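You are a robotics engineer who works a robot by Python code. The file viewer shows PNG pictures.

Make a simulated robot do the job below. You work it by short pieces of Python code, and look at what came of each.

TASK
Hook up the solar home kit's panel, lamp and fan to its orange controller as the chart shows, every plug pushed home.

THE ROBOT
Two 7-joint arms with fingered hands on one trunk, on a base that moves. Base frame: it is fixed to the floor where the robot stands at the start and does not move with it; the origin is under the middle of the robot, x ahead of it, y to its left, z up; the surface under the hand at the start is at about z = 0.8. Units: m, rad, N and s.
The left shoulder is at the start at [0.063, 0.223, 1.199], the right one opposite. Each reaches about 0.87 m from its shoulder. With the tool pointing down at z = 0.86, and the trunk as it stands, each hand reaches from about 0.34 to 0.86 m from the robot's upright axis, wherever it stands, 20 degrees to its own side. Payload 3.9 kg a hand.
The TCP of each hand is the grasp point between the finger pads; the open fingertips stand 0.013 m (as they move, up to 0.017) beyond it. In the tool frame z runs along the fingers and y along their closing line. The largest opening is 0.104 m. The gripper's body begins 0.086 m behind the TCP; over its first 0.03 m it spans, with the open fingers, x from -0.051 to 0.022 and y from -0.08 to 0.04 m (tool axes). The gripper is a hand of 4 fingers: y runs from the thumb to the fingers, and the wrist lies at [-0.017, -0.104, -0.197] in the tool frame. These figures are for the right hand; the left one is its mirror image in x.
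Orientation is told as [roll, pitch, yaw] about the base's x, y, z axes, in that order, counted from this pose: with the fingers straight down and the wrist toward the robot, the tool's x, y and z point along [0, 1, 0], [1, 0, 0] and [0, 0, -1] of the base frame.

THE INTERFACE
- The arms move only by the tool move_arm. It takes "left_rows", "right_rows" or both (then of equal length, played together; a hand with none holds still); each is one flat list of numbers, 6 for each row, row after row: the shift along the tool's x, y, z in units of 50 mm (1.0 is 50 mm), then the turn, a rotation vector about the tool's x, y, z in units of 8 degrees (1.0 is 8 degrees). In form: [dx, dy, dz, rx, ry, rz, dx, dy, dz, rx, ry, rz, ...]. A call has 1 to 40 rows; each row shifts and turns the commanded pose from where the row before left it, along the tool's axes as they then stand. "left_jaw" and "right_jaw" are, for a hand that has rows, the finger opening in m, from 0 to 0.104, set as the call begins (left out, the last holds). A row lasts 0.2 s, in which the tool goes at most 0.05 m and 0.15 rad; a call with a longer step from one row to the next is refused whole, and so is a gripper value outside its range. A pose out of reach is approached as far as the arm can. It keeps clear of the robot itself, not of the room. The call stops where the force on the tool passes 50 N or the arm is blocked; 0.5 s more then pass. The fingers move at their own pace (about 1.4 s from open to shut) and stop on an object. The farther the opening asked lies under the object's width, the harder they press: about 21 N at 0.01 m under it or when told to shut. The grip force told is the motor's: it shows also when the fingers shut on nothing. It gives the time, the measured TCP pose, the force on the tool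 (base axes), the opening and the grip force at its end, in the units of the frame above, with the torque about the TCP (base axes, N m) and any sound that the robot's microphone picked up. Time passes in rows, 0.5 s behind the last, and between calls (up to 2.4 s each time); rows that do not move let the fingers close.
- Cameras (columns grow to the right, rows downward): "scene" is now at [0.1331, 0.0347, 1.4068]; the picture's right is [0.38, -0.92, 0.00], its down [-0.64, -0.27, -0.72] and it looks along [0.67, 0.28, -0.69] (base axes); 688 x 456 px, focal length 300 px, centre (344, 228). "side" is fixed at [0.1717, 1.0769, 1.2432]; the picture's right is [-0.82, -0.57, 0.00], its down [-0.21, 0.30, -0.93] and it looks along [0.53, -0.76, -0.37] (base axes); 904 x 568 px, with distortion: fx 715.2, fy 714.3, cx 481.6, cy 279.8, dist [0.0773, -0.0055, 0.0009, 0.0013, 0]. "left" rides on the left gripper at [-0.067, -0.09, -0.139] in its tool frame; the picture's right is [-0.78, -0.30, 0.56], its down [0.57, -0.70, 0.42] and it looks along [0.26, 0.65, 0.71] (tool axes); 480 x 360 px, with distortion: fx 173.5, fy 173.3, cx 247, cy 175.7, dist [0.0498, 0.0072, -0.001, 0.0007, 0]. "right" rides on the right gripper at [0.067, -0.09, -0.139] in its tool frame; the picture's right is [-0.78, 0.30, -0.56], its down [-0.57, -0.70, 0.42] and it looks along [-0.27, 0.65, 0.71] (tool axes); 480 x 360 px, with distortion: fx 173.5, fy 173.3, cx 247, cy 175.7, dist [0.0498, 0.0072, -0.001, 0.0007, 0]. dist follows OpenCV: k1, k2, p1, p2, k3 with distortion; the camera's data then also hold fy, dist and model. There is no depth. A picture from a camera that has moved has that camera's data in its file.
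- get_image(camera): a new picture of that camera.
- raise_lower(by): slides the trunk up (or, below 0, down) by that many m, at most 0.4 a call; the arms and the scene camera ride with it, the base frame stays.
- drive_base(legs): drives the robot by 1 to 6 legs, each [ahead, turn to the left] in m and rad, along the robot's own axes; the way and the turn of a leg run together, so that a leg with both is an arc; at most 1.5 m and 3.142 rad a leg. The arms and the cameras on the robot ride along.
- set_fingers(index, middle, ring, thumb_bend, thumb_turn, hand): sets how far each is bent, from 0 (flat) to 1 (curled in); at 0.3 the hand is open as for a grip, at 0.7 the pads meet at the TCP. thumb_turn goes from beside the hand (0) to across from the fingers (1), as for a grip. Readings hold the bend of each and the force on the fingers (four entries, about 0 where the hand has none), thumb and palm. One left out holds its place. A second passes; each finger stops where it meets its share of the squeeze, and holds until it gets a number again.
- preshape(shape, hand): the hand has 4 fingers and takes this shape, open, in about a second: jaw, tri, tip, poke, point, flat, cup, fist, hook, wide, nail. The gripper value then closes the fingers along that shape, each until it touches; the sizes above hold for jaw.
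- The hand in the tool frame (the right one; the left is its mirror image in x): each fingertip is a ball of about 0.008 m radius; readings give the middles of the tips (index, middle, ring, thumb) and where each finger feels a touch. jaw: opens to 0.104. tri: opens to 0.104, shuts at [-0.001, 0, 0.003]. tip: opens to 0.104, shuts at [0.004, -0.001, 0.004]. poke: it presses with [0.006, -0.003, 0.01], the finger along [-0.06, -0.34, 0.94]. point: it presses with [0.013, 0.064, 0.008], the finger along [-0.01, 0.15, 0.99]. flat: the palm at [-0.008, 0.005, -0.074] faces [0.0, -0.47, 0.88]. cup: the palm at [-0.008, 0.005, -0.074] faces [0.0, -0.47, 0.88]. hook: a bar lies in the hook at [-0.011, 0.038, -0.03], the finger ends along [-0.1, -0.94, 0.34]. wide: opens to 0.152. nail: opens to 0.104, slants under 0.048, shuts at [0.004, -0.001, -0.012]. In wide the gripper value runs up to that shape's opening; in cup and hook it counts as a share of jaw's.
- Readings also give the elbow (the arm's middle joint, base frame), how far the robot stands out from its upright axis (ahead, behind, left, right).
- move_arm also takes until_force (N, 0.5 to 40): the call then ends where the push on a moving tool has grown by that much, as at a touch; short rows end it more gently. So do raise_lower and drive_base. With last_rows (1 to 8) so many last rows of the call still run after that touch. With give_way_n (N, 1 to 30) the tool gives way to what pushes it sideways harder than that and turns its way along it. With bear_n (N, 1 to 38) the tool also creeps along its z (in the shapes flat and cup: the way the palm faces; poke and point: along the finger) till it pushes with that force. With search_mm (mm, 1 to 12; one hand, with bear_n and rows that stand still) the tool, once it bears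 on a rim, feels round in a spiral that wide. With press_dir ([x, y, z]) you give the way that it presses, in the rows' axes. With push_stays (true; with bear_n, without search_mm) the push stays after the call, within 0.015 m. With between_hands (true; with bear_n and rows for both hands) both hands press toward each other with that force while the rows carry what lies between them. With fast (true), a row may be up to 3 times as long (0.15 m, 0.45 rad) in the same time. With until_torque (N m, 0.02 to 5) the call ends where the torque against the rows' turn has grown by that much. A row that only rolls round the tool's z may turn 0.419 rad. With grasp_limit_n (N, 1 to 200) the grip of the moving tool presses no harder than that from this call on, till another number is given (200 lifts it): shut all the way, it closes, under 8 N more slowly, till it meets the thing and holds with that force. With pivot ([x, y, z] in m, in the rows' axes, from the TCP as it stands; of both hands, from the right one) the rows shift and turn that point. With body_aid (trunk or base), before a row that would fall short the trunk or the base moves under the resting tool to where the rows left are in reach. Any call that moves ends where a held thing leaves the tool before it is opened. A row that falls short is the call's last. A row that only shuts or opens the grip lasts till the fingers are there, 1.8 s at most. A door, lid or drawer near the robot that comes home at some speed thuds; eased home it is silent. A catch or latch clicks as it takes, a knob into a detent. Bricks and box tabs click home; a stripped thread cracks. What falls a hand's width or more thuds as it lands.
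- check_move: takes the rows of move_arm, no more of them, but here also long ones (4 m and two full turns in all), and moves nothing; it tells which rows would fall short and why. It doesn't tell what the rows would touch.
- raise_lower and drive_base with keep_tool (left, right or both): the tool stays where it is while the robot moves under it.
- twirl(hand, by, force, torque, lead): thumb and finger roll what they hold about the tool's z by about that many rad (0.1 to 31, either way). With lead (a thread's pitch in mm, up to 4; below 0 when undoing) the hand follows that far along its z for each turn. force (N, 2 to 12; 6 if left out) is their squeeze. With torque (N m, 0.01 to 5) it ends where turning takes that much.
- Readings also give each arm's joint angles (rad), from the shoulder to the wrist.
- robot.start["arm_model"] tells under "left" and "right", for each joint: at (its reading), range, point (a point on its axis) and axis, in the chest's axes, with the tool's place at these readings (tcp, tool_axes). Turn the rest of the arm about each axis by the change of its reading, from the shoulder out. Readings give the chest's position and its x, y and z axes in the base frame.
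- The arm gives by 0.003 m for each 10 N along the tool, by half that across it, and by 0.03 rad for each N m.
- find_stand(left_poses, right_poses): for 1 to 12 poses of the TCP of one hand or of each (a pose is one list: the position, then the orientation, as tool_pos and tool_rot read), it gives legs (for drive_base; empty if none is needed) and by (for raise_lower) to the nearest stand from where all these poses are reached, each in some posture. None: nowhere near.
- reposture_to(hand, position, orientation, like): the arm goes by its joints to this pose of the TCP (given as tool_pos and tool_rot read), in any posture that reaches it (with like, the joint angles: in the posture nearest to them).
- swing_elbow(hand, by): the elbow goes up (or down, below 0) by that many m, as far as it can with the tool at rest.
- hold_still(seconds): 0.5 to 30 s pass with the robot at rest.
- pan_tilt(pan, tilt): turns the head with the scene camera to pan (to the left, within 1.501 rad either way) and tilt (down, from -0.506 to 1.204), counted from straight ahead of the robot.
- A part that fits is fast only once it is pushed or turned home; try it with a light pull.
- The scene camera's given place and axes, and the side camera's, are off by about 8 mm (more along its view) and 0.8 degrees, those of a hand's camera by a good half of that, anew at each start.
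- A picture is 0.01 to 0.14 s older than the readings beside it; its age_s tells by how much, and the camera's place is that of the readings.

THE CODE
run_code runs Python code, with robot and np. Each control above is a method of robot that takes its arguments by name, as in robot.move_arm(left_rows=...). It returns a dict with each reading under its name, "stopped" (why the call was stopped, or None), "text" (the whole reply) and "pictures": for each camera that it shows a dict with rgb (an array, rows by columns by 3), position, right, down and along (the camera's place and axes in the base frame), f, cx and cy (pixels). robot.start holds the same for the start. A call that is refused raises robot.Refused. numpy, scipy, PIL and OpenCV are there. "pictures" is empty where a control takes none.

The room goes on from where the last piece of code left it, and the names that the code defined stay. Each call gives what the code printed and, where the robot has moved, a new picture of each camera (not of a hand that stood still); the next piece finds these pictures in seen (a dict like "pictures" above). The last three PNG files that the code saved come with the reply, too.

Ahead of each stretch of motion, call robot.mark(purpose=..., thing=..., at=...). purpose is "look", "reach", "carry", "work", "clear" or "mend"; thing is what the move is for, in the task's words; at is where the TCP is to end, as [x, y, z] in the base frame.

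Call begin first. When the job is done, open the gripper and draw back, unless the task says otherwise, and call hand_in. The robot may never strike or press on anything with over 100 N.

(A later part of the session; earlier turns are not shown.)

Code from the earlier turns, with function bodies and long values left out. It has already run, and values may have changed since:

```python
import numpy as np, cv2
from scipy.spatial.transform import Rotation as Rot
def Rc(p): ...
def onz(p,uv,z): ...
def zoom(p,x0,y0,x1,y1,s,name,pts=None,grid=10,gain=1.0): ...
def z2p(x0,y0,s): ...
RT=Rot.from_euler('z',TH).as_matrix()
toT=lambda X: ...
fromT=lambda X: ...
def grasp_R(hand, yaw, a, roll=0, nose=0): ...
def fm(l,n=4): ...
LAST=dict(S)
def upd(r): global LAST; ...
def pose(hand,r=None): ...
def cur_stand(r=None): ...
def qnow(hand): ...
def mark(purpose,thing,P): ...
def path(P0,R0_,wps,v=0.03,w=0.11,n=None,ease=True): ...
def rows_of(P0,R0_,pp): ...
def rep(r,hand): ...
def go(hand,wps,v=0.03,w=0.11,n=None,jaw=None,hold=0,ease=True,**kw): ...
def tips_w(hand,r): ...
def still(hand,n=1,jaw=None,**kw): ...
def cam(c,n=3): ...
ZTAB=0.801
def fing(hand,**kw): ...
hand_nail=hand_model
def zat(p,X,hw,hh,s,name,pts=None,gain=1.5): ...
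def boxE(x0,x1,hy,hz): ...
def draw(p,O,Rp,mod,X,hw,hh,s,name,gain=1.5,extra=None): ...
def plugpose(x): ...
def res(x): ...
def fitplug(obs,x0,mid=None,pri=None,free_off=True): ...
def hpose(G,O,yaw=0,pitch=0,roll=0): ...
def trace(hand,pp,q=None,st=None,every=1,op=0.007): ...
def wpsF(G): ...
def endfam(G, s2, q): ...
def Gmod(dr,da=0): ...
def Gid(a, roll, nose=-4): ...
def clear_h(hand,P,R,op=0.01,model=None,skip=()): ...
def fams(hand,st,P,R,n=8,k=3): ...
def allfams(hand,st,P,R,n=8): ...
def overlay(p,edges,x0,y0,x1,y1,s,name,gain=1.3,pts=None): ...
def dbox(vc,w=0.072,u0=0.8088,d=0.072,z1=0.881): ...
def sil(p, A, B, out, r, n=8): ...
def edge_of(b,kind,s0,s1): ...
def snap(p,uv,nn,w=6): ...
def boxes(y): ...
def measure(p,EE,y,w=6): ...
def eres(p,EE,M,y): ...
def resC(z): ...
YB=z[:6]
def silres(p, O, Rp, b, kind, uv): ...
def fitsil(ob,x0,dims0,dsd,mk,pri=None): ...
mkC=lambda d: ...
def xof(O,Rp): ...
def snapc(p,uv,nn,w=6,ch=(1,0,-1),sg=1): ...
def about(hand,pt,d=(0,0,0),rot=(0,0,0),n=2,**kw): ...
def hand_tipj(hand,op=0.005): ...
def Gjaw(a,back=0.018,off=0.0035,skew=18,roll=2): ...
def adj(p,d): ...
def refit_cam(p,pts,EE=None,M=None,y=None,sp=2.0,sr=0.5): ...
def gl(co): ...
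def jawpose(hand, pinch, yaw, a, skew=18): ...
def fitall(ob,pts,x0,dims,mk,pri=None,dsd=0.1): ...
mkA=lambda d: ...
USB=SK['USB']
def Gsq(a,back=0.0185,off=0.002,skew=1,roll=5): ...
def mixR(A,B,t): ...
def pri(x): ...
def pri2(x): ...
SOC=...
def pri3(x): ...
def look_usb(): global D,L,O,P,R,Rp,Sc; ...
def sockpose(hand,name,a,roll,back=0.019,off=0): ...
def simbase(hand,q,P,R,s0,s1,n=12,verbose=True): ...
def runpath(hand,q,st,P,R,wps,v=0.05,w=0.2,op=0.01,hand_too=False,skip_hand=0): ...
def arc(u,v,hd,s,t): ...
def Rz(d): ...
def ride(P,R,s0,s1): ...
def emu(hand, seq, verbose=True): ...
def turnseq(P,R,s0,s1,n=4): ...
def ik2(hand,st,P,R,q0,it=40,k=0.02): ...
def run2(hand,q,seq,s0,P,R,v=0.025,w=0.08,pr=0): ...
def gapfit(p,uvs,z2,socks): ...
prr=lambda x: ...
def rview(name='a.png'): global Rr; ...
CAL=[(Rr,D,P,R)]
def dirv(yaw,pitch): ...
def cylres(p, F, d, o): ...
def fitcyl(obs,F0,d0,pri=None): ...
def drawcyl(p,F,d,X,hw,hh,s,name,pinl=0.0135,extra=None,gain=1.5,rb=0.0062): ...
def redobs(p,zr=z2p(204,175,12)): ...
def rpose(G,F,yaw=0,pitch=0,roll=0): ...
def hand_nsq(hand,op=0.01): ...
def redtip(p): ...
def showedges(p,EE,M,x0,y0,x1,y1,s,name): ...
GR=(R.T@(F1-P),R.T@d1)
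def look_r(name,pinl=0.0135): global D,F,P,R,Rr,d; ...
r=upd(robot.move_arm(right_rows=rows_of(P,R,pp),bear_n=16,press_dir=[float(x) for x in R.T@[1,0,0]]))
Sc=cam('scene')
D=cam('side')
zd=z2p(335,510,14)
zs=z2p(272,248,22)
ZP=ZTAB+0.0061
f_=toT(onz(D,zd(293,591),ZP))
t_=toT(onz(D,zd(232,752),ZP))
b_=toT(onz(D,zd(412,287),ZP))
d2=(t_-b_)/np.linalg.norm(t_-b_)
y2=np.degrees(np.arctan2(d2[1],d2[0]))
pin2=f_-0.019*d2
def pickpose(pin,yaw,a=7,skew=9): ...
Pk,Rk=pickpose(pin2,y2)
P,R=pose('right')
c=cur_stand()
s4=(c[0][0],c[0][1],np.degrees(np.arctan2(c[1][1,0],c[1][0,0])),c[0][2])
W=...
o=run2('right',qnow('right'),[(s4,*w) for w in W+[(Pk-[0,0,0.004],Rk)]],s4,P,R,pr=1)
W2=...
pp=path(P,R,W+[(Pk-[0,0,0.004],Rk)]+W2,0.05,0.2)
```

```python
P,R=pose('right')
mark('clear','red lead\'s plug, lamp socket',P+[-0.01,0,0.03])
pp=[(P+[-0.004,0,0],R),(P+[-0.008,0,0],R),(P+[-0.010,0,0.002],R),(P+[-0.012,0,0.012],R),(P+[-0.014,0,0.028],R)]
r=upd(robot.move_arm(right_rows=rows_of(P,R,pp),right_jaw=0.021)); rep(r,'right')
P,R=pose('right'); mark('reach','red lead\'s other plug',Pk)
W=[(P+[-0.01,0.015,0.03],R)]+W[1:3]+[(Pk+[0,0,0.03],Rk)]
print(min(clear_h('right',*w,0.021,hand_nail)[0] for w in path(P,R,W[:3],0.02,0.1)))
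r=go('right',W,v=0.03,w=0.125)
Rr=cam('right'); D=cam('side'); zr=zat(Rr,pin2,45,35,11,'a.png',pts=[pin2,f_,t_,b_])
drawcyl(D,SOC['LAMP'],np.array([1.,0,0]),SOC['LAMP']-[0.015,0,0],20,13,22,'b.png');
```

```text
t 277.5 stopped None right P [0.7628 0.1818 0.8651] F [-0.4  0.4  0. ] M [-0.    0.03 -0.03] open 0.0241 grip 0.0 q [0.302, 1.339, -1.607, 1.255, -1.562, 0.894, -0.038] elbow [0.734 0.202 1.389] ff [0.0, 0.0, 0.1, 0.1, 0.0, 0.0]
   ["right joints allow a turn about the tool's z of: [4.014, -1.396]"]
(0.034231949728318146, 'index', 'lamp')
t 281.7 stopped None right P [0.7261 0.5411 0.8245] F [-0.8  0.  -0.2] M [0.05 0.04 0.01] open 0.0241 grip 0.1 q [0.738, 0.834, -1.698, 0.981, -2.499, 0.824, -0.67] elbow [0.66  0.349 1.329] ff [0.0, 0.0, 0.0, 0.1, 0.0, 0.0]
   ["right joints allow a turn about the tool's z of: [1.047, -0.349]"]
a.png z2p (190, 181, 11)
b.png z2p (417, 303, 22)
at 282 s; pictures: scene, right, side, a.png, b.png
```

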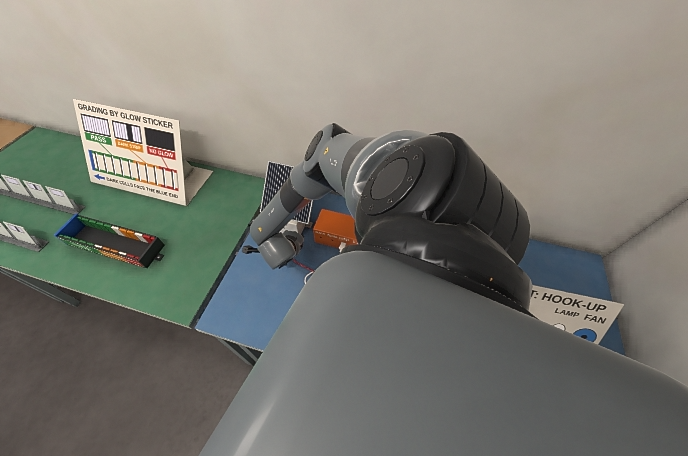

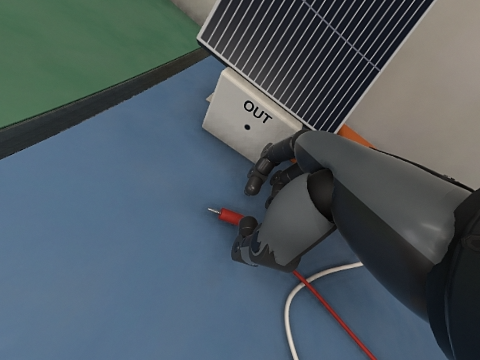

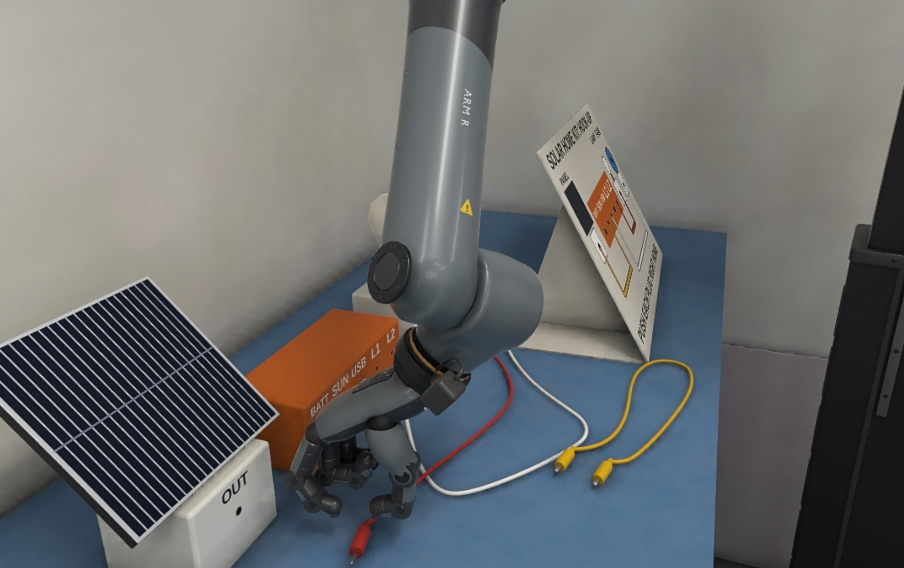

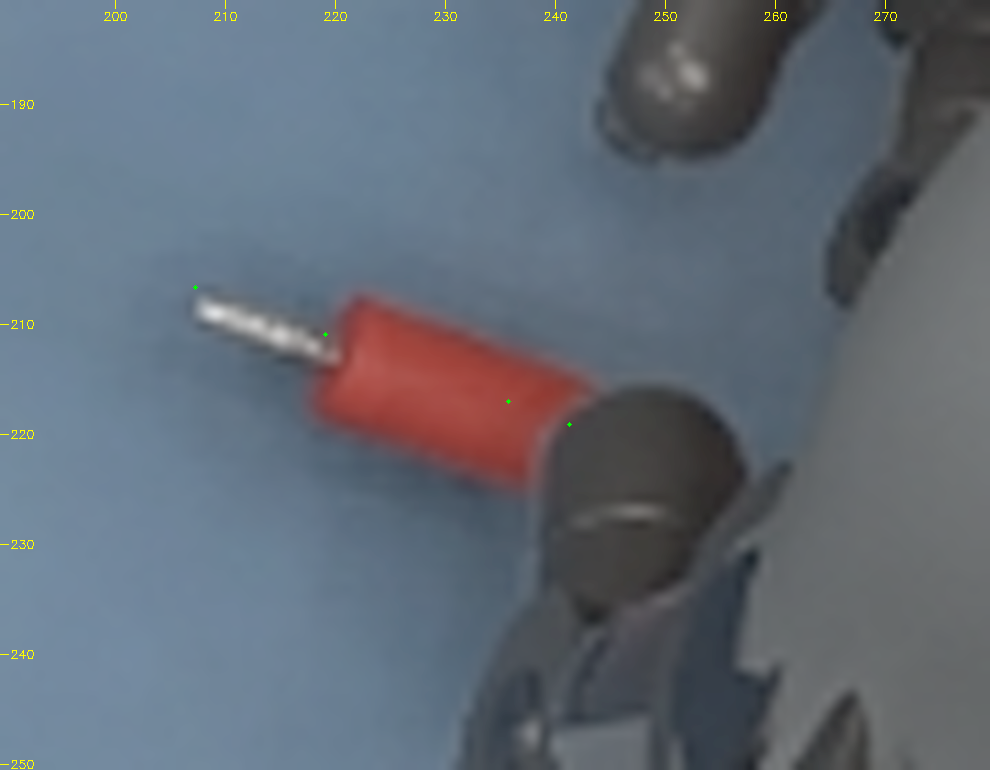

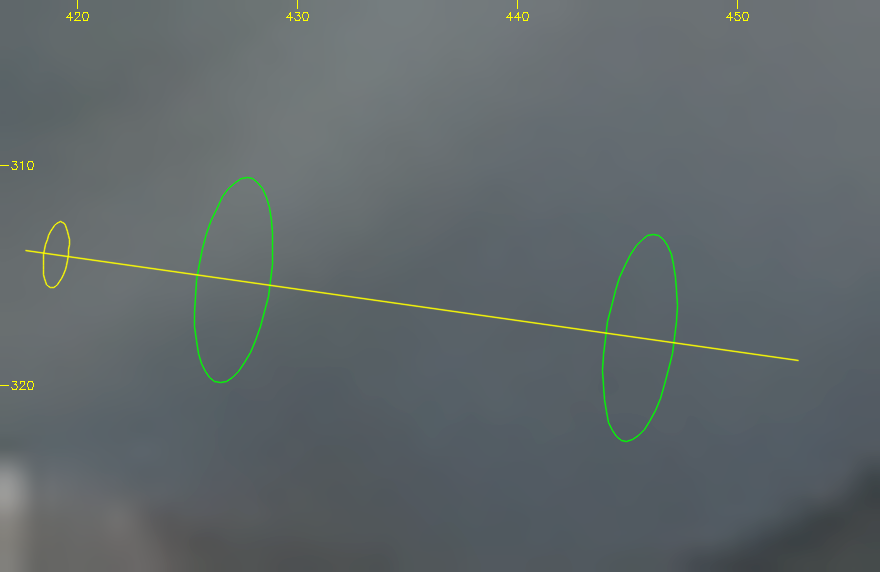

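```python
def pick_down(f_,t_,m_,back=0.0185,a=7,skew=9,dy=0):
    db=(t_-m_)/np.linalg.norm(t_-m_); yb=np.degrees(np.arctan2(db[1],db[0])); pin=m_+db*((f_-m_)@db-back)
    Pk,Rk=pickpose(pin,yb,a,skew); Pk=Pk+dy*Rk[:,1]; print('yaw',yb,'pinch',pin,Pk)
    P,R=pose('right')
    pp=path(P,R,[(Pk+[0,0,0.008],Rk)],0.008,0.1,ease=False)+[(Pk+[0,0,0.008-0.002*i],Rk) for i in range(1,9)]
    r=upd(robot.move_arm(right_rows=rows_of(P,R,pp),until_force=2.5)); rep(r,'right'); print([np.round(toT(t),4) for t in tips_w('right',r)[[0,3]]]); return r,pin
f_,t_,m_=[toT(onz(Rr,zr(*u),ZP)) for u in((335,357),(198,307),(510,422))]; print(f_,t_,m_)
r,pin2=pick_down(f_,t_,m_)
zr=rview('a.png')
tz=[toT(t)[2] for t in tips_w('right',r)[[0,3]]]
if r['stopped'] and max(tz)<0.8125:
    P,R=pose('right')
    r=still('right',3,jaw=0.0,grasp_limit_n=6,bear_n=3,press_dir=[float(x) for x in R.T@[0,0,-1]]); print(r['right_fingertips']); zr=rview('b.png')
```

```text
[0.7187 0.5606 0.8071] [0.7161 0.5737 0.8071] [0.7222 0.5428 0.8071]
yaw 101.22263698524738 pinch [0.7223 0.5424 0.8071] [0.7242 0.5393 0.7956]
t 284.2 stopped stopped in row 9 (right hand): the force on the tool changed by as much as was asked; the commanded pose now lies on the row's line, as far along as the tool got right P [0.726  0.54   0.7945] F [0.3 1.  0. ] M [ 0.01 -0.03  0.  ] open 0.0192 grip 6.8 q [0.688, 0.719, -1.684, 0.801, -2.52, 0.759, -0.672] elbow [0.634 0.353 1.302] ff [0.1, 0.1, 0.0, 0.0, 0.0, 0.0]
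   ["right joints allow a turn about the tool's z of: [0.698, -0.349]"]
[array([0.739 , 0.5469, 0.8083]), array([0.7096, 0.5387, 0.8092])]
t 286.3 stopped None right P [0.7259 0.5393 0.7944] F [0.2 1.  2.9] M [ 0.02  0.   -0.04] open 0.0076 grip 5.0 q [0.688, 0.717, -1.684, 0.799, -2.52, 0.757, -0.672] elbow [0.634 0.352 1.302] ff [5.3, 0.0, 0.0, 0.0, 6.3, 0.0]
   ['left_mean force: [-0.02, -0.25, 0.22]', 'right_mean force: [-0.18, 0.3, 3.5]', 'right_touch: [[0.0064, 0.0043, -0.0114], -, -, [0.0001, -0.0079, -0.01]]', "right joints allow a turn about the tool's z of: [0.698, -0.349]"]
[[0.0085, 0.0099, -0.0116], [-0.0113, -0.0023, -0.0569], [-0.0295, -0.0047, -0.0634], [0.0005, -0.0136, -0.0138]]
at 286 s; pictures: scene, right, side, a.png, b.png
```

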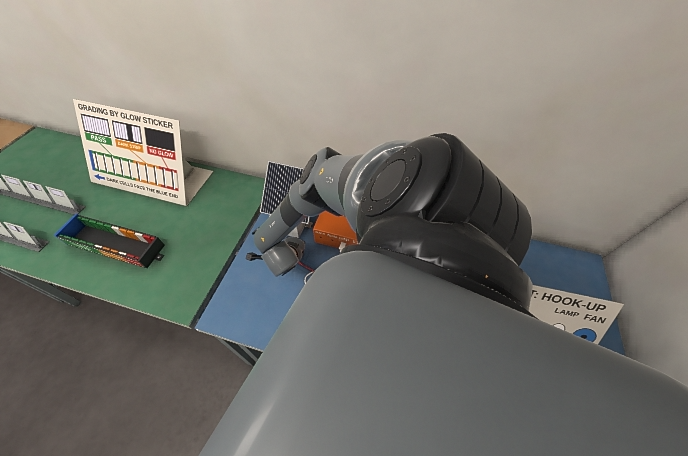

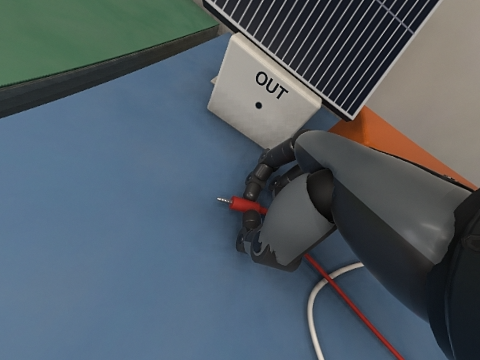

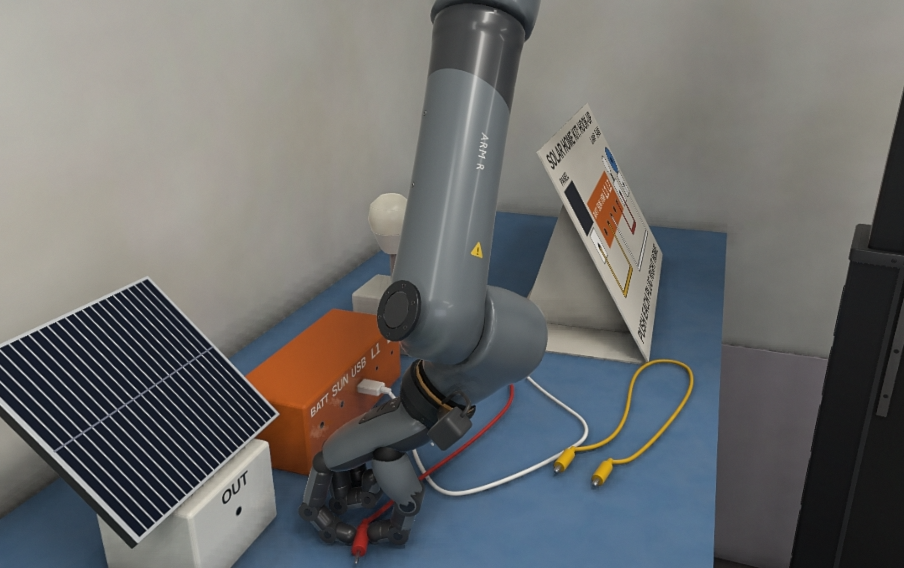

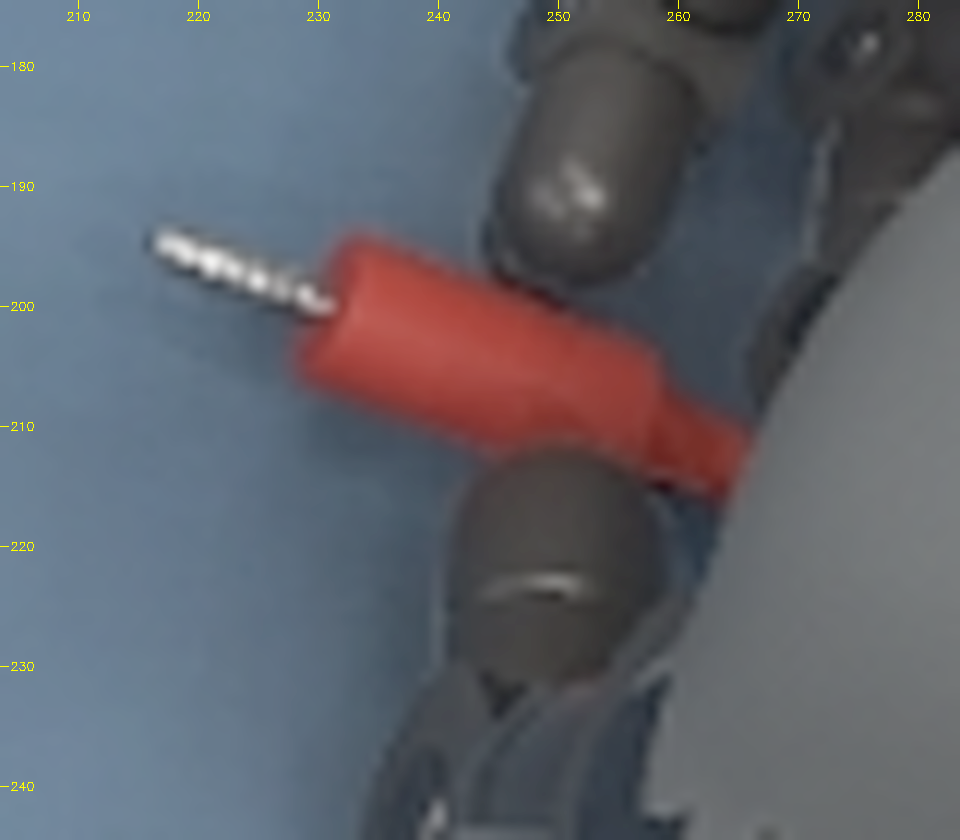

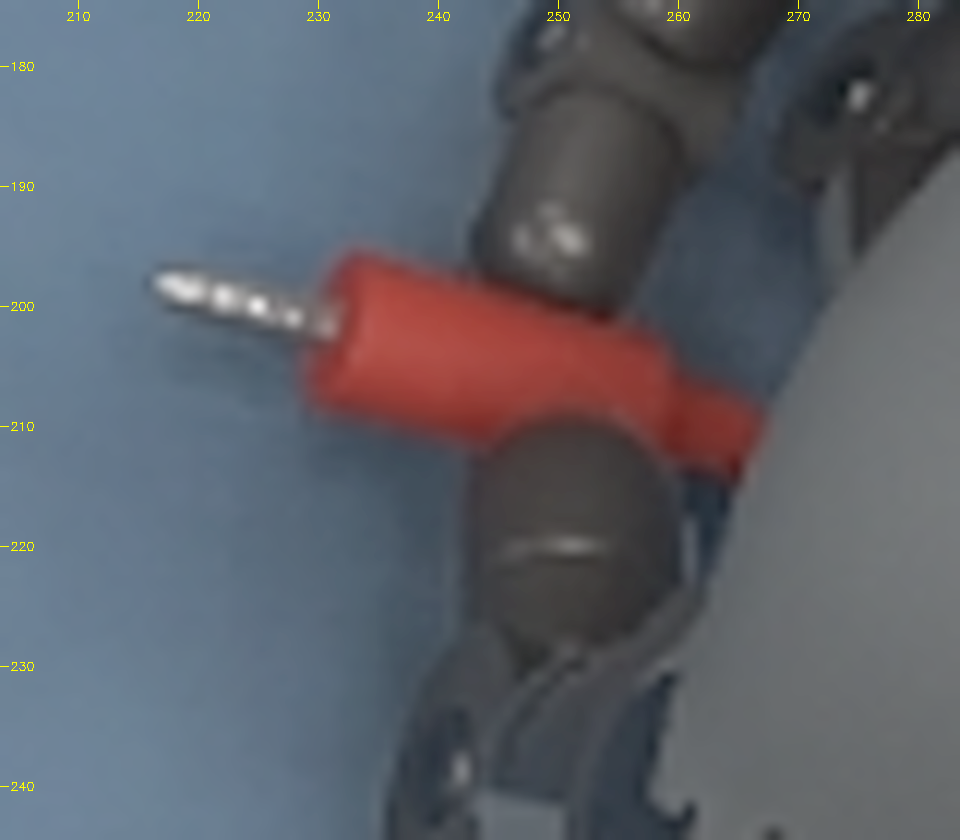

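```python
def lift_square(lim=20,thing='red lead\'s other plug'):
    P,R=pose('right'); mark('carry',thing,P+[0,0,0.02])
    pp=[(P+[0,0,z],R) for z in(0,0,0.0005,0.003,0.008,0.014,0.02)]
    r=upd(robot.move_arm(right_rows=rows_of(P,R,pp),grasp_limit_n=lim)); rep(r,'right'); print(r['right_fingertips'])
    if r['right_finger forces'][0]>5:
        r=fing('right',thumb_turn=0.94); rep(r,'right')
    return r
r=lift_square(20); zr=rview()
```

```text
t 288.1 stopped None right P [0.7244 0.5388 0.8142] F [-0.5 -0.3 -0.9] M [-0.    0.02 -0.02] open 0.0051 grip 19.9 q [0.719, 0.798, -1.698, 0.937, -2.529, 0.81, -0.641] elbow [0.653 0.353 1.322] ff [16.3, 0.1, 0.0, 0.0, 16.0, 0.0]
   ['right_touch: [[0.0067, 0.0044, -0.0117], -, -, [0.0012, -0.0068, -0.014]]', "right joints allow a turn about the tool's z of: [1.047, -0.349]"]
[[0.0076, 0.0084, -0.0125], [-0.0113, -0.0023, -0.0569], [-0.0296, -0.0049, -0.0641], [-0.0017, -0.0115, -0.014]]
tips [0.0076, 0.0084, -0.0125] [0.0111, -0.0135, -0.0133] bend [0.75, 1.0, 1.0, 0.5, 0.93] open 0.0069 ff [17.6, 0.1, 0.1, 0.1, 16.7, 0.1] touch [[0.01, 0.0032, -0.0091], None, None, [0.0093, -0.0074, -0.0101]] grip 16.7 None
t 289.0 stopped None right P [0.7244 0.539  0.8142] F [-1.4 -0.8 -0.7] M [ 0.01 -0.   -0.04] open 0.0069 grip 16.7 q [0.719, 0.798, -1.698, 0.937, -2.527, 0.81, -0.641] elbow [0.653 0.353 1.322] ff [17.6, 0.1, 0.1, 0.1, 16.7, 0.1]
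   ['left_mean force: [-0.36, 0.29, 0.26]', 'right_mean force: [0.14, 0.06, -0.27]', 'right_touch: [[0.01, 0.0032, -0.0091], -, -, [0.0093, -0.0074, -0.0101]]']
at 289 s; pictures: scene, right, side, a.png
```

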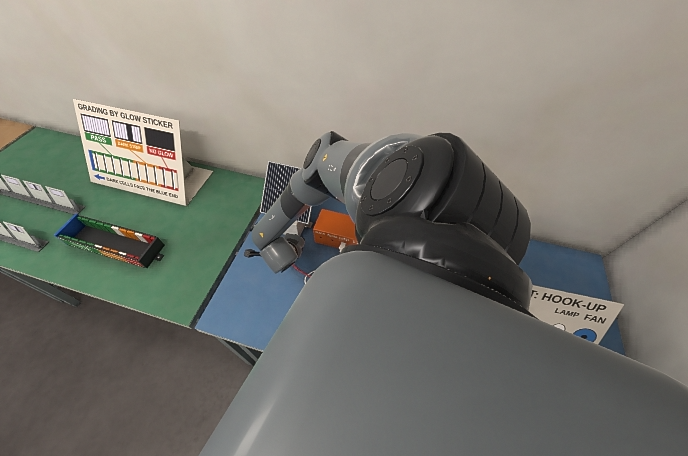

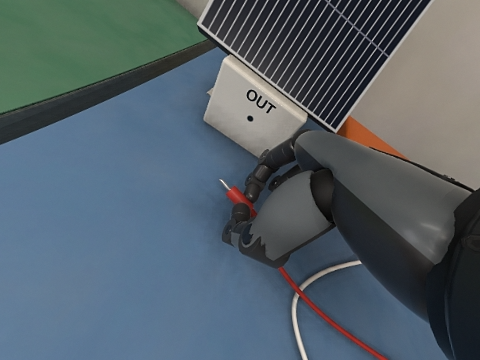

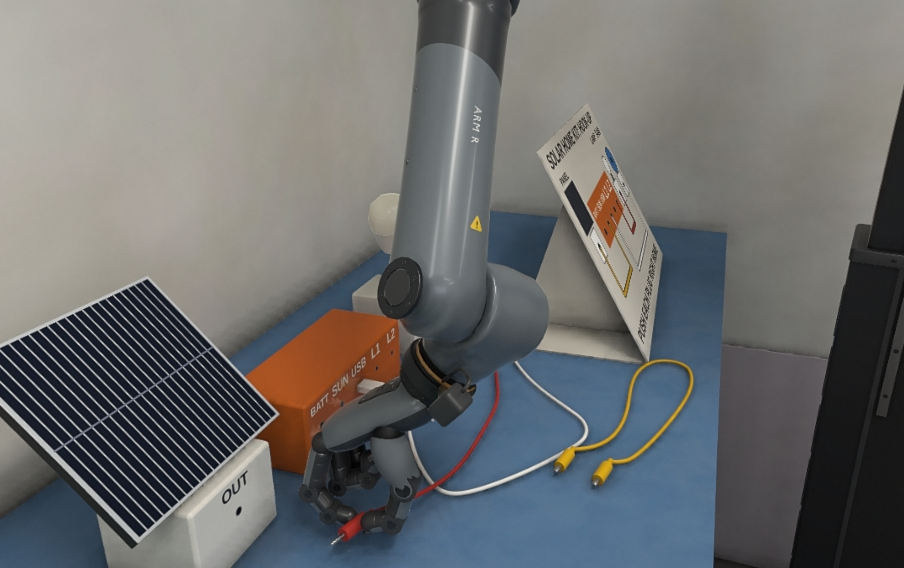

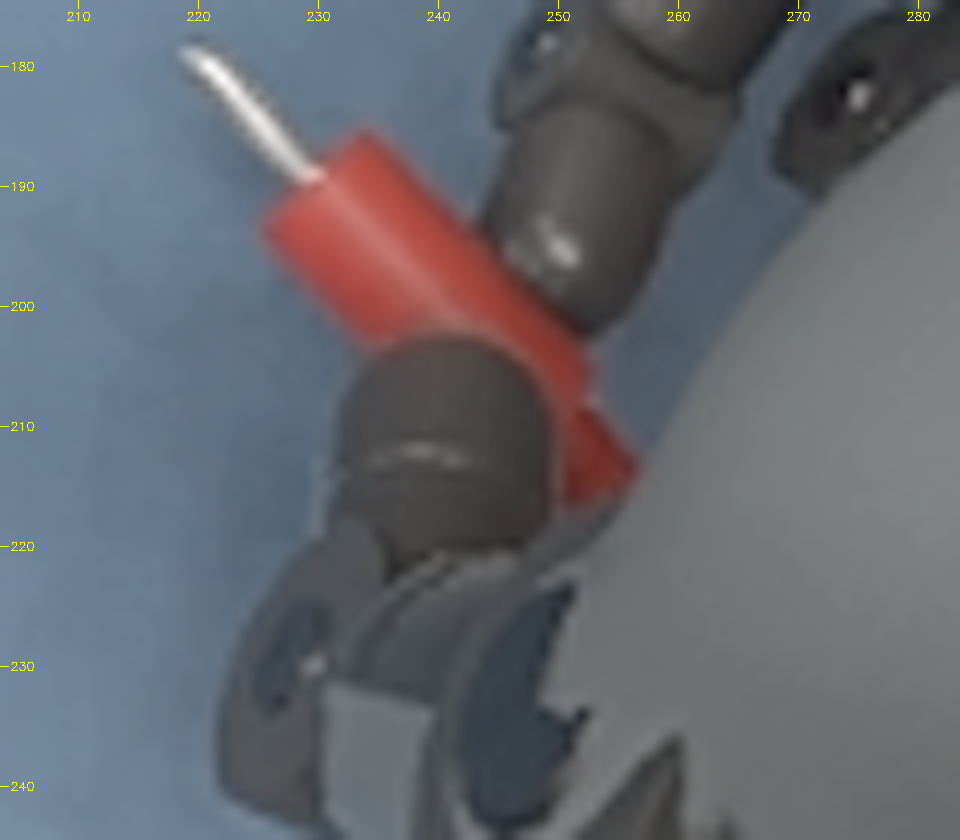

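```python
RPUSH=CAL[-1][3].copy()
D=cam('side'); P,R=pose('right'); zd=zat(D,P+[0,0.015,0.01],30,22,16,'b.png')
```

```text
b.png z2p (324, 504, 16)
at 289 s; pictures: b.png
```

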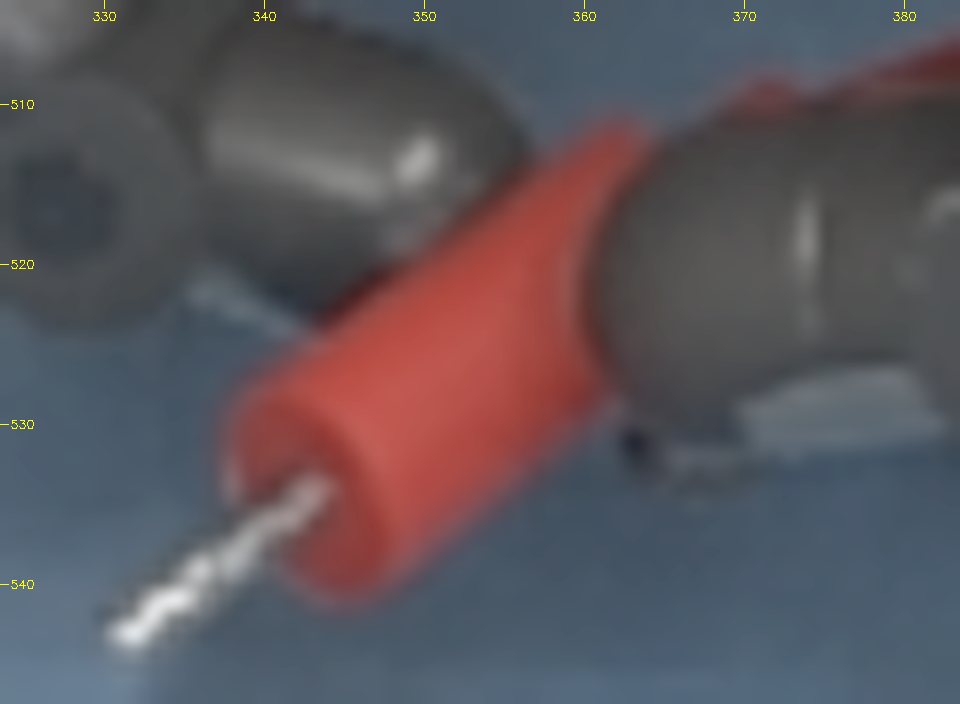

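```python
zr=z2p(204,175,12)
obs=[(Rr,('sil',zr(*u),0.0060),1) for u in[(385,140),(465,222),(575,345),(275,258),(355,345)]]+[(Rr,('pt',zr(182,47),0.0135),1),(Rr,('pt',zr(322,186),0),0.7)]
obs+=[(D,('sil',zd(*u),0.0060),1) for u in[(280,366),(450,235),(580,135),(400,585),(570,440)]]+[(D,('pt',zd(112,648),0.0135),0.7),(D,('pt',zd(308,497),0),0.7)]
F1,d1=fitcyl(obs,P+R@[0.027,0.002,-0.008],R@np.array([0.97,0.2,0.1]))
def toolG(p,F,d):
    # plug in the tool frame, through the hand camera's own place
    c=p['tool']; Rw=np.c_[p['right'],p['down'],p['along']]; Rt=np.c_[c['right'],c['down'],c['along']]
    M=Rt@Rw.T; return c['position']+M@(fromT(F)-p['position']),M@(RT@d)
print('by pose',R.T@(F1-P),R.T@d1)
try: print('by cam',toolG(Rr,F1,d1))
except Exception as e: print(e)
GR=(R.T@(F1-P),R.T@d1)
def hand_now(hand,op=0.01):
    m=hand_nail(hand,op); t=m['thumb'].copy(); t[:,0]+=LAST['right_fingertips'][3][0]*np.interp(t[:,2],[-0.095,-0.055,-0.02],[0.3,0.75,1.0]); m['thumb']=t; return m
for ro in(0,-15): print(fm(clear_h('right',*rpose(GR,SOC['L2'],0,0,ro),0.008,hand_now),5))
```

```text
fit [727.8 566.2 825.9  71.   -2. ] sd [0.3 0.2 0.4 1.8 2.2] 
res [-0.1  0.1 -0.3  0.3  0.4  0.6 -0.  -0.8 -0.8  0.4  0.3  0.2  0.1 -0.2  0.3  0.3  0.5 -0.1]
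by pose [ 0.0284  0.0043 -0.0083] [0.9203 0.3625 0.1468]
by cam (array([ 0.0287,  0.0042, -0.0087]), array([0.9201, 0.3628, 0.1477]))
index/ctl 1 thumb/ctl 15 index/lamp 19 curl/ctl 28 palm/ctl 31
index/ctl -1 thumb/ctl 15 index/lamp 28 curl/ctl 28 palm/ctl 34
at 289 s; pictures: none, as the robot has not moved
```

```python
r=fing('right',thumb_turn=0.963); rep(r,'right'); zr=rview()
D=cam('side'); P,R=pose('right'); zd=zat(D,P+[0,0.015,0.01],30,22,16,'b.png')
```

```text
tips [0.0076, 0.0084, -0.0125] [0.0068, -0.0129, -0.013] bend [0.75, 1.0, 1.0, 0.5, 0.98] open 0.006 ff [17.6, 0.0, 0.1, 0.0, 17.3, 0.0] touch [[0.0081, 0.004, -0.0096], None, None, [0.0058, -0.0071, -0.0112]] grip 17.2 None
t 290.0 stopped None right P [0.7244 0.5389 0.8142] F [-0.3 -0.2 -0.2] M [-0.01 -0.01  0.  ] open 0.006 grip 17.2 q [0.719, 0.798, -1.698, 0.937, -2.527, 0.81, -0.641] elbow [0.653 0.353 1.322] ff [17.6, 0.0, 0.1, 0.0, 17.3, 0.0]
   ['left_mean force: [0.03, 0.14, 0.13]', 'right_mean force: [0.17, -0.1, 0.03]', 'right_touch: [[0.0081, 0.004, -0.0096], -, -, [0.0058, -0.0071, -0.0112]]']
b.png z2p (324, 504, 16)
at 290 s; pictures: scene, side, a.png, b.png
```

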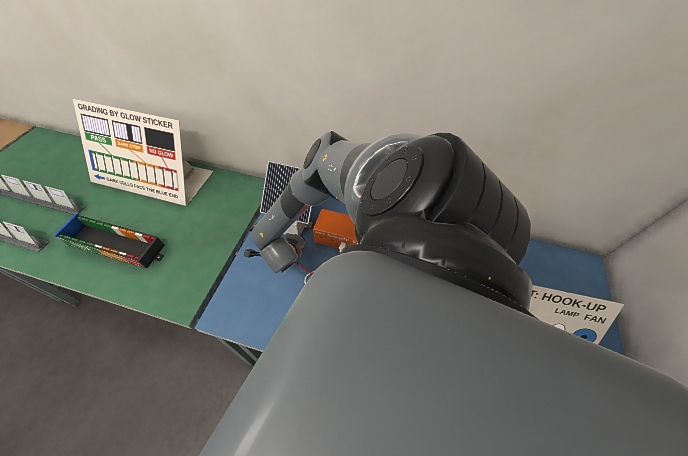

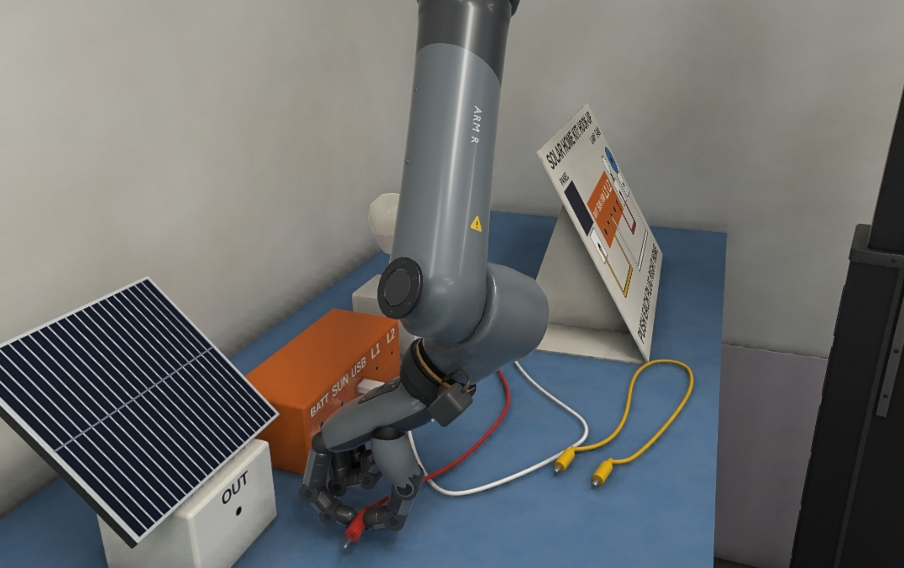

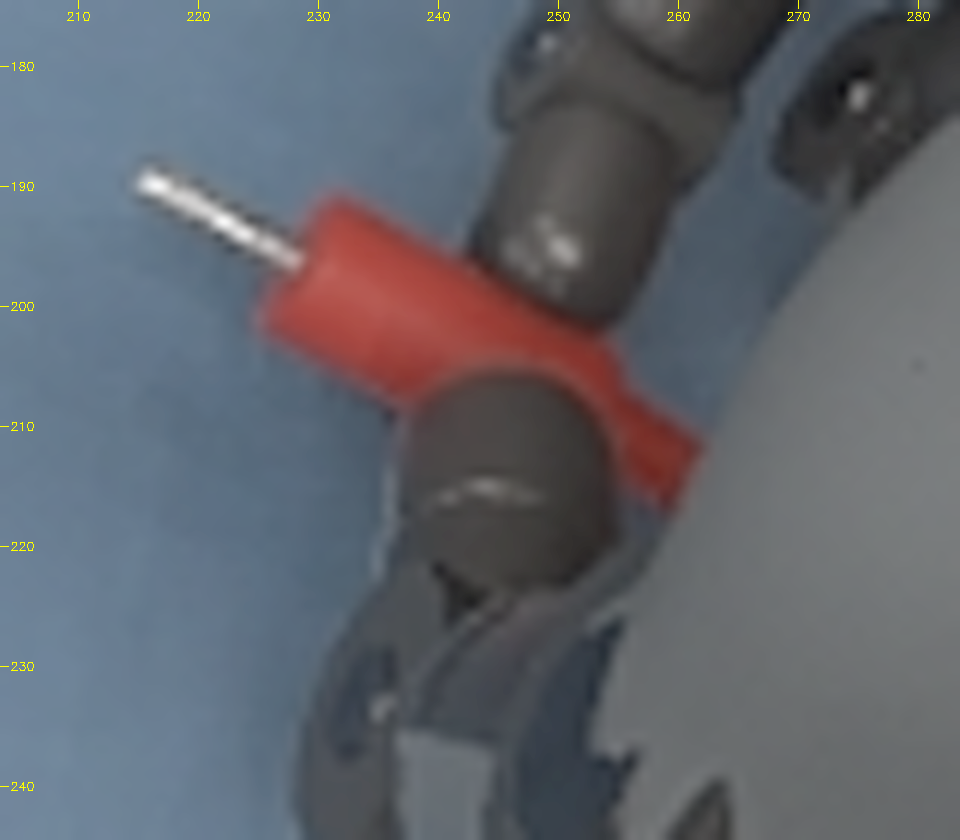

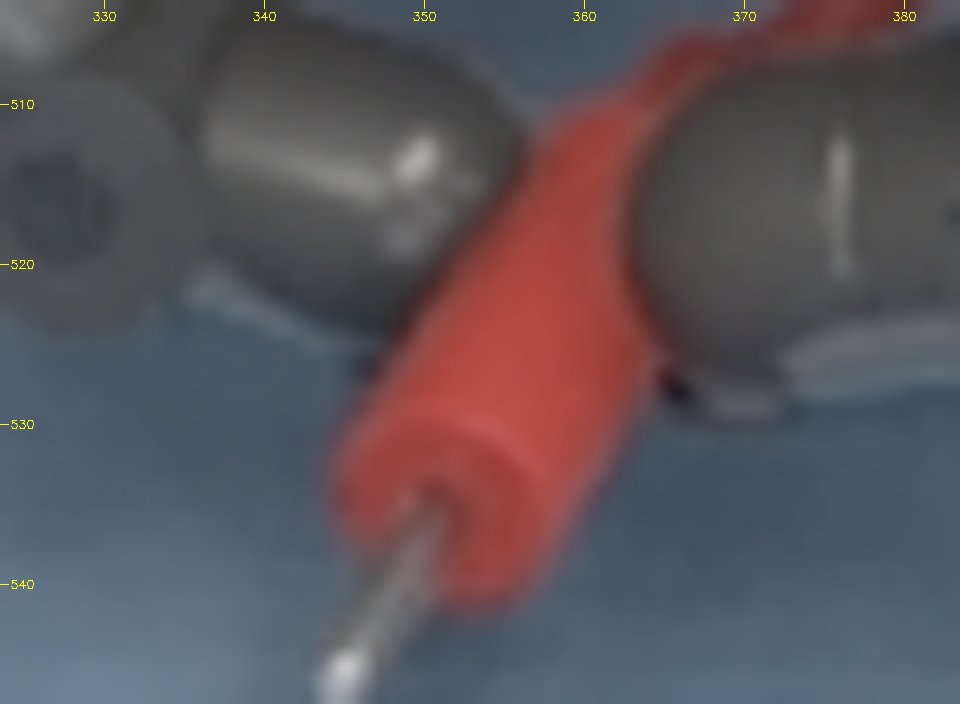

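```python
obs=[(Rr,('sil',zr(*u),0.0060),1) for u in[(350,197),(460,255),(600,335),(275,340),(385,402)]]+[(Rr,('pt',zr(133,176),0.0135),1),(Rr,('pt',zr(302,262),0),0.7)]
obs+=[(D,('sil',zd(*u),0.0060),1) for u in[(350,425),(450,275),(540,135),(555,550),(630,430)]]+[(D,('pt',zd(335,700),0.0135),0.5),(D,('pt',zd(440,517),0),0.7)]
F1,d1=fitcyl(obs,P+R@[0.027,0.00,-0.008],R@np.array([0.99,0.0,0.1])); GR=toolG(Rr,F1,d1); print(GR)
print(fm(clear_h('right',*rpose(GR,SOC['L2']),0.008,hand_now),5))
W=[rpose(GR,[0.715,0.53,0.88],80),rpose(GR,[0.715,0.42,0.915],40),rpose(GR,[0.75,0.32,0.885],5),rpose(GR,SOC['L2']-[0.032,-0.002,-0.008]),rpose(GR,SOC['L2']-[0.0205,0,0])]
pp=path(P,R,W,0.022,0.11); print(len(pp),min(clear_h('right',*w,0.008,hand_now)[0] for w in pp[2:]))
t=robot.check_move(right_rows=rows_of(P,R,pp))['text'].split('\n')[0]; print(t)
if t.startswith('every') and abs(GR[1][1])<0.15:
    mark('carry','red lead\'s other plug',W[-1][0])
    r=go('right',W,v=0.022,w=0.11,hold=1)
    Rr=cam('right'); D=cam('side',6); P,R=pose('right'); F,d=P+R@GR[0],R@GR[1]; print(F-SOC['L2'],d)
    zd=zat(D,SOC['L2']-[0.008,0,0],15,11,32,'b.png',gain=1.6); zr=rview('a.png')
```

```text
fit [722.3 563.6 823.5  95.2   1.7] sd [0.3 0.2 0.4 1.5 2.5] 
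res [-0.1  0.  -0.3  0.3  0.7  0.5 -0.2 -0.3 -0.3  0.8  0.3  0.  -0.4 -0.1  0.1  0.1  0.2  0.2]
(array([ 0.0261, -0.0014, -0.0064]), array([ 0.9938, -0.051 ,  0.0983]))
thumb/ctl 8 index/ctl 9 index/lamp 26 curl/ctl 29 palm/ctl 35
20 (0.028275138726915516, 'thumb', 'ctl')
every row is in reach
t 294.5 stopped None right P [0.7645 0.2987 0.8369] F [-0.8  1.  -0.2] M [0.   0.01 0.02] open 0.0057 grip 16.3 q [0.386, 1.079, -1.428, 0.951, -1.662, 1.126, -0.082] elbow [0.702 0.247 1.337] ff [16.9, 0.0, 0.0, 0.0, 16.8, 0.0]
   ['right_touch: [[0.0075, 0.0037, -0.0101], -, -, [0.006, -0.0067, -0.0109]]', "right joints allow a turn about the tool's z of: [4.189, -1.745]"]
[-0.0192  0.0023  0.    ] [ 1.      0.0045 -0.0018]
b.png z2p (382, 342, 32)
at 294 s; pictures: scene, right, side, b.png, a.png
```

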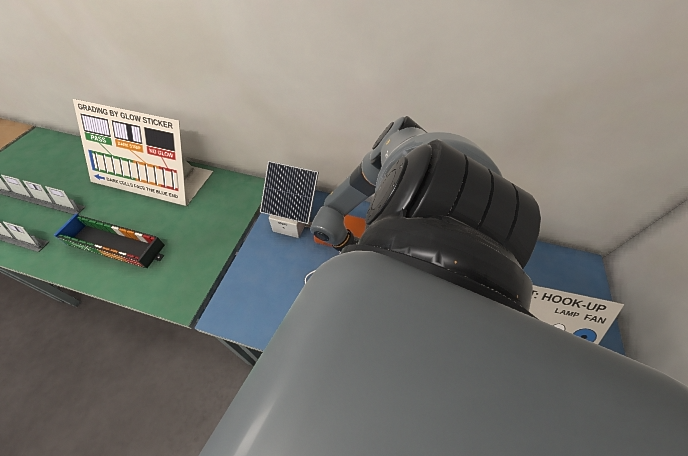

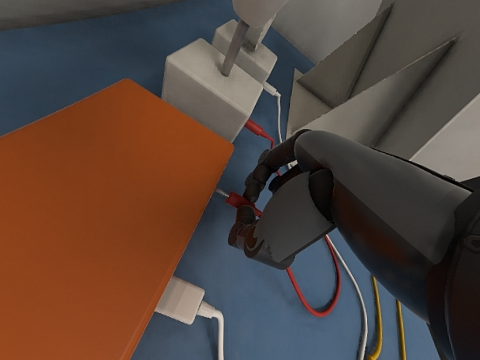

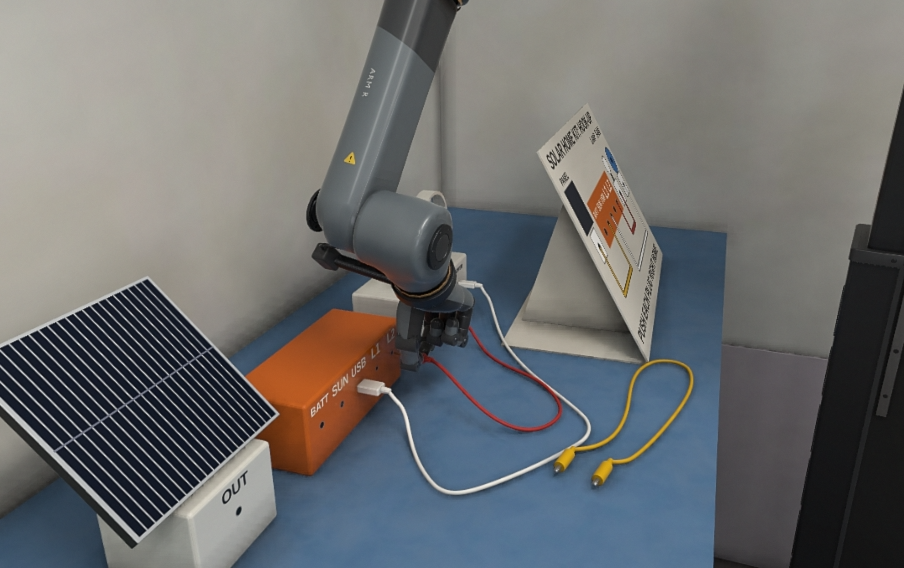

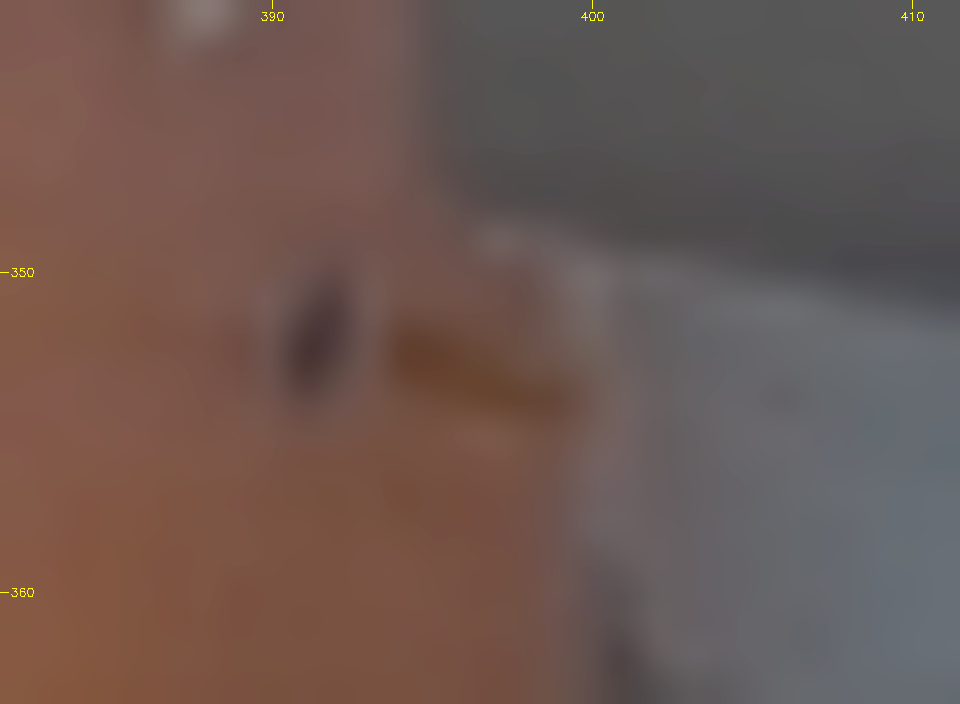

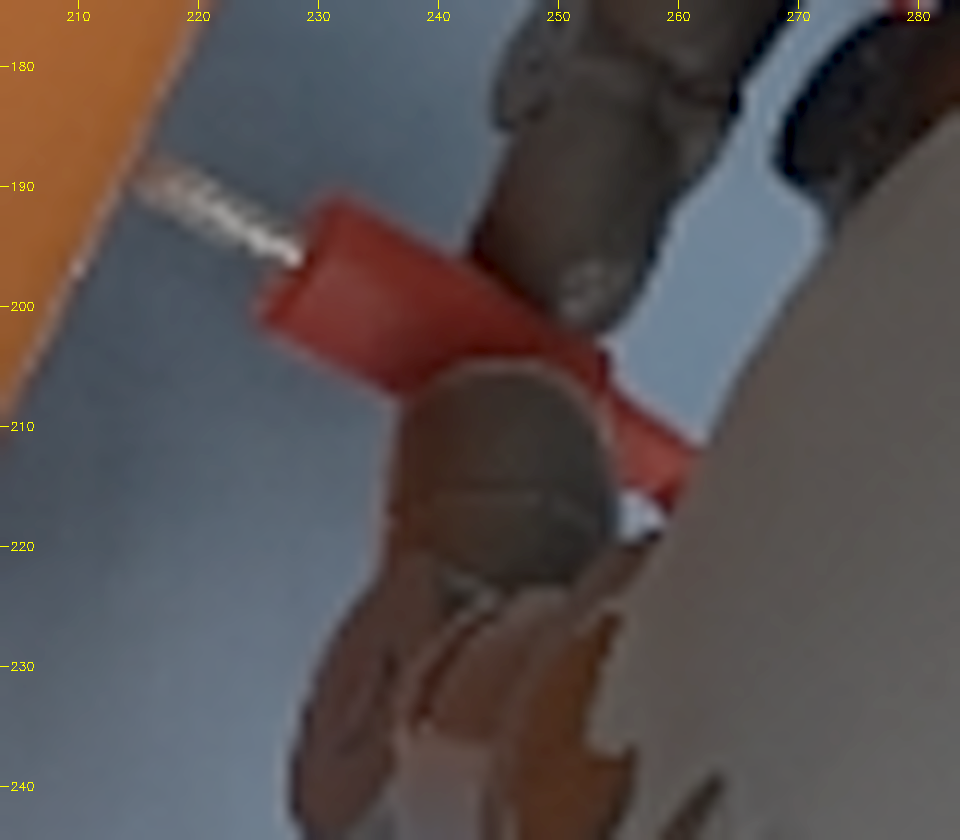

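```python
_boxes=boxes
def boxes(y):
    b=_boxes(y); z0,z1,r=b['lamp'][4:7]
    b['ctl']=(0.8094+y[5]/1000,0.90,0.2567,0.4967,z0,z1,r); b['usb']=(USB[0]-0.0258,USB[0],USB[1]-0.0083,USB[1]+0.0083,USB[2]-0.0045,USB[2]+0.0045,0.0012); return b
EE3=[('lamp','-*+',0.155,0.218),('lamp','-+*',0.852,0.874),('fan','-*+',0.035,0.095),('ctl','-*+',0.275,0.32),('usb','*-+',0.786,0.797),('usb','*+-',0.79,0.803),('usb','-*+',0.371,0.3725),('lamp','*-+',0.85,0.875)]
M=measure(Rr,EE3,YB,w=3); print([np.round(e,1) for e in eres(Rr,EE3,M,YB)])
showedges(Rr,EE3,M,140,10,300,340,3,'a.png')
```

```text
[array([1.3, 1.3, 1.3, 1.2, 1.3, 1.2, 1.4, 1.3]), array([1.2, 1.2, 1.3, 1.2, 1.3, 1.5, 1.4, 1.6]), array([1. , 1.2, 1.1, 1.1, 1.2, 1.2, 1.1, 1. ]), array([1.8, 2.2, 2.2, 2.3, 2.4, 2.3, 2.4, 2.6]), array([-1.5, -1.4, -1.2, -1.2, -1.2, -1. , -0.6, -0.3]), array([2.2, 2.1, 2. , 1.6, 1.4, 1.4, 1. , 0.8]), array([2.4, 2.4, 2.5, 2.5, 2.5, 2.5, 2.4, 2.4]), array([ 0.1,  0.2,  0.4, -2.9, -0.2,  0.1,  0.2,  0.1])]
at 294 s; pictures: a.png
```

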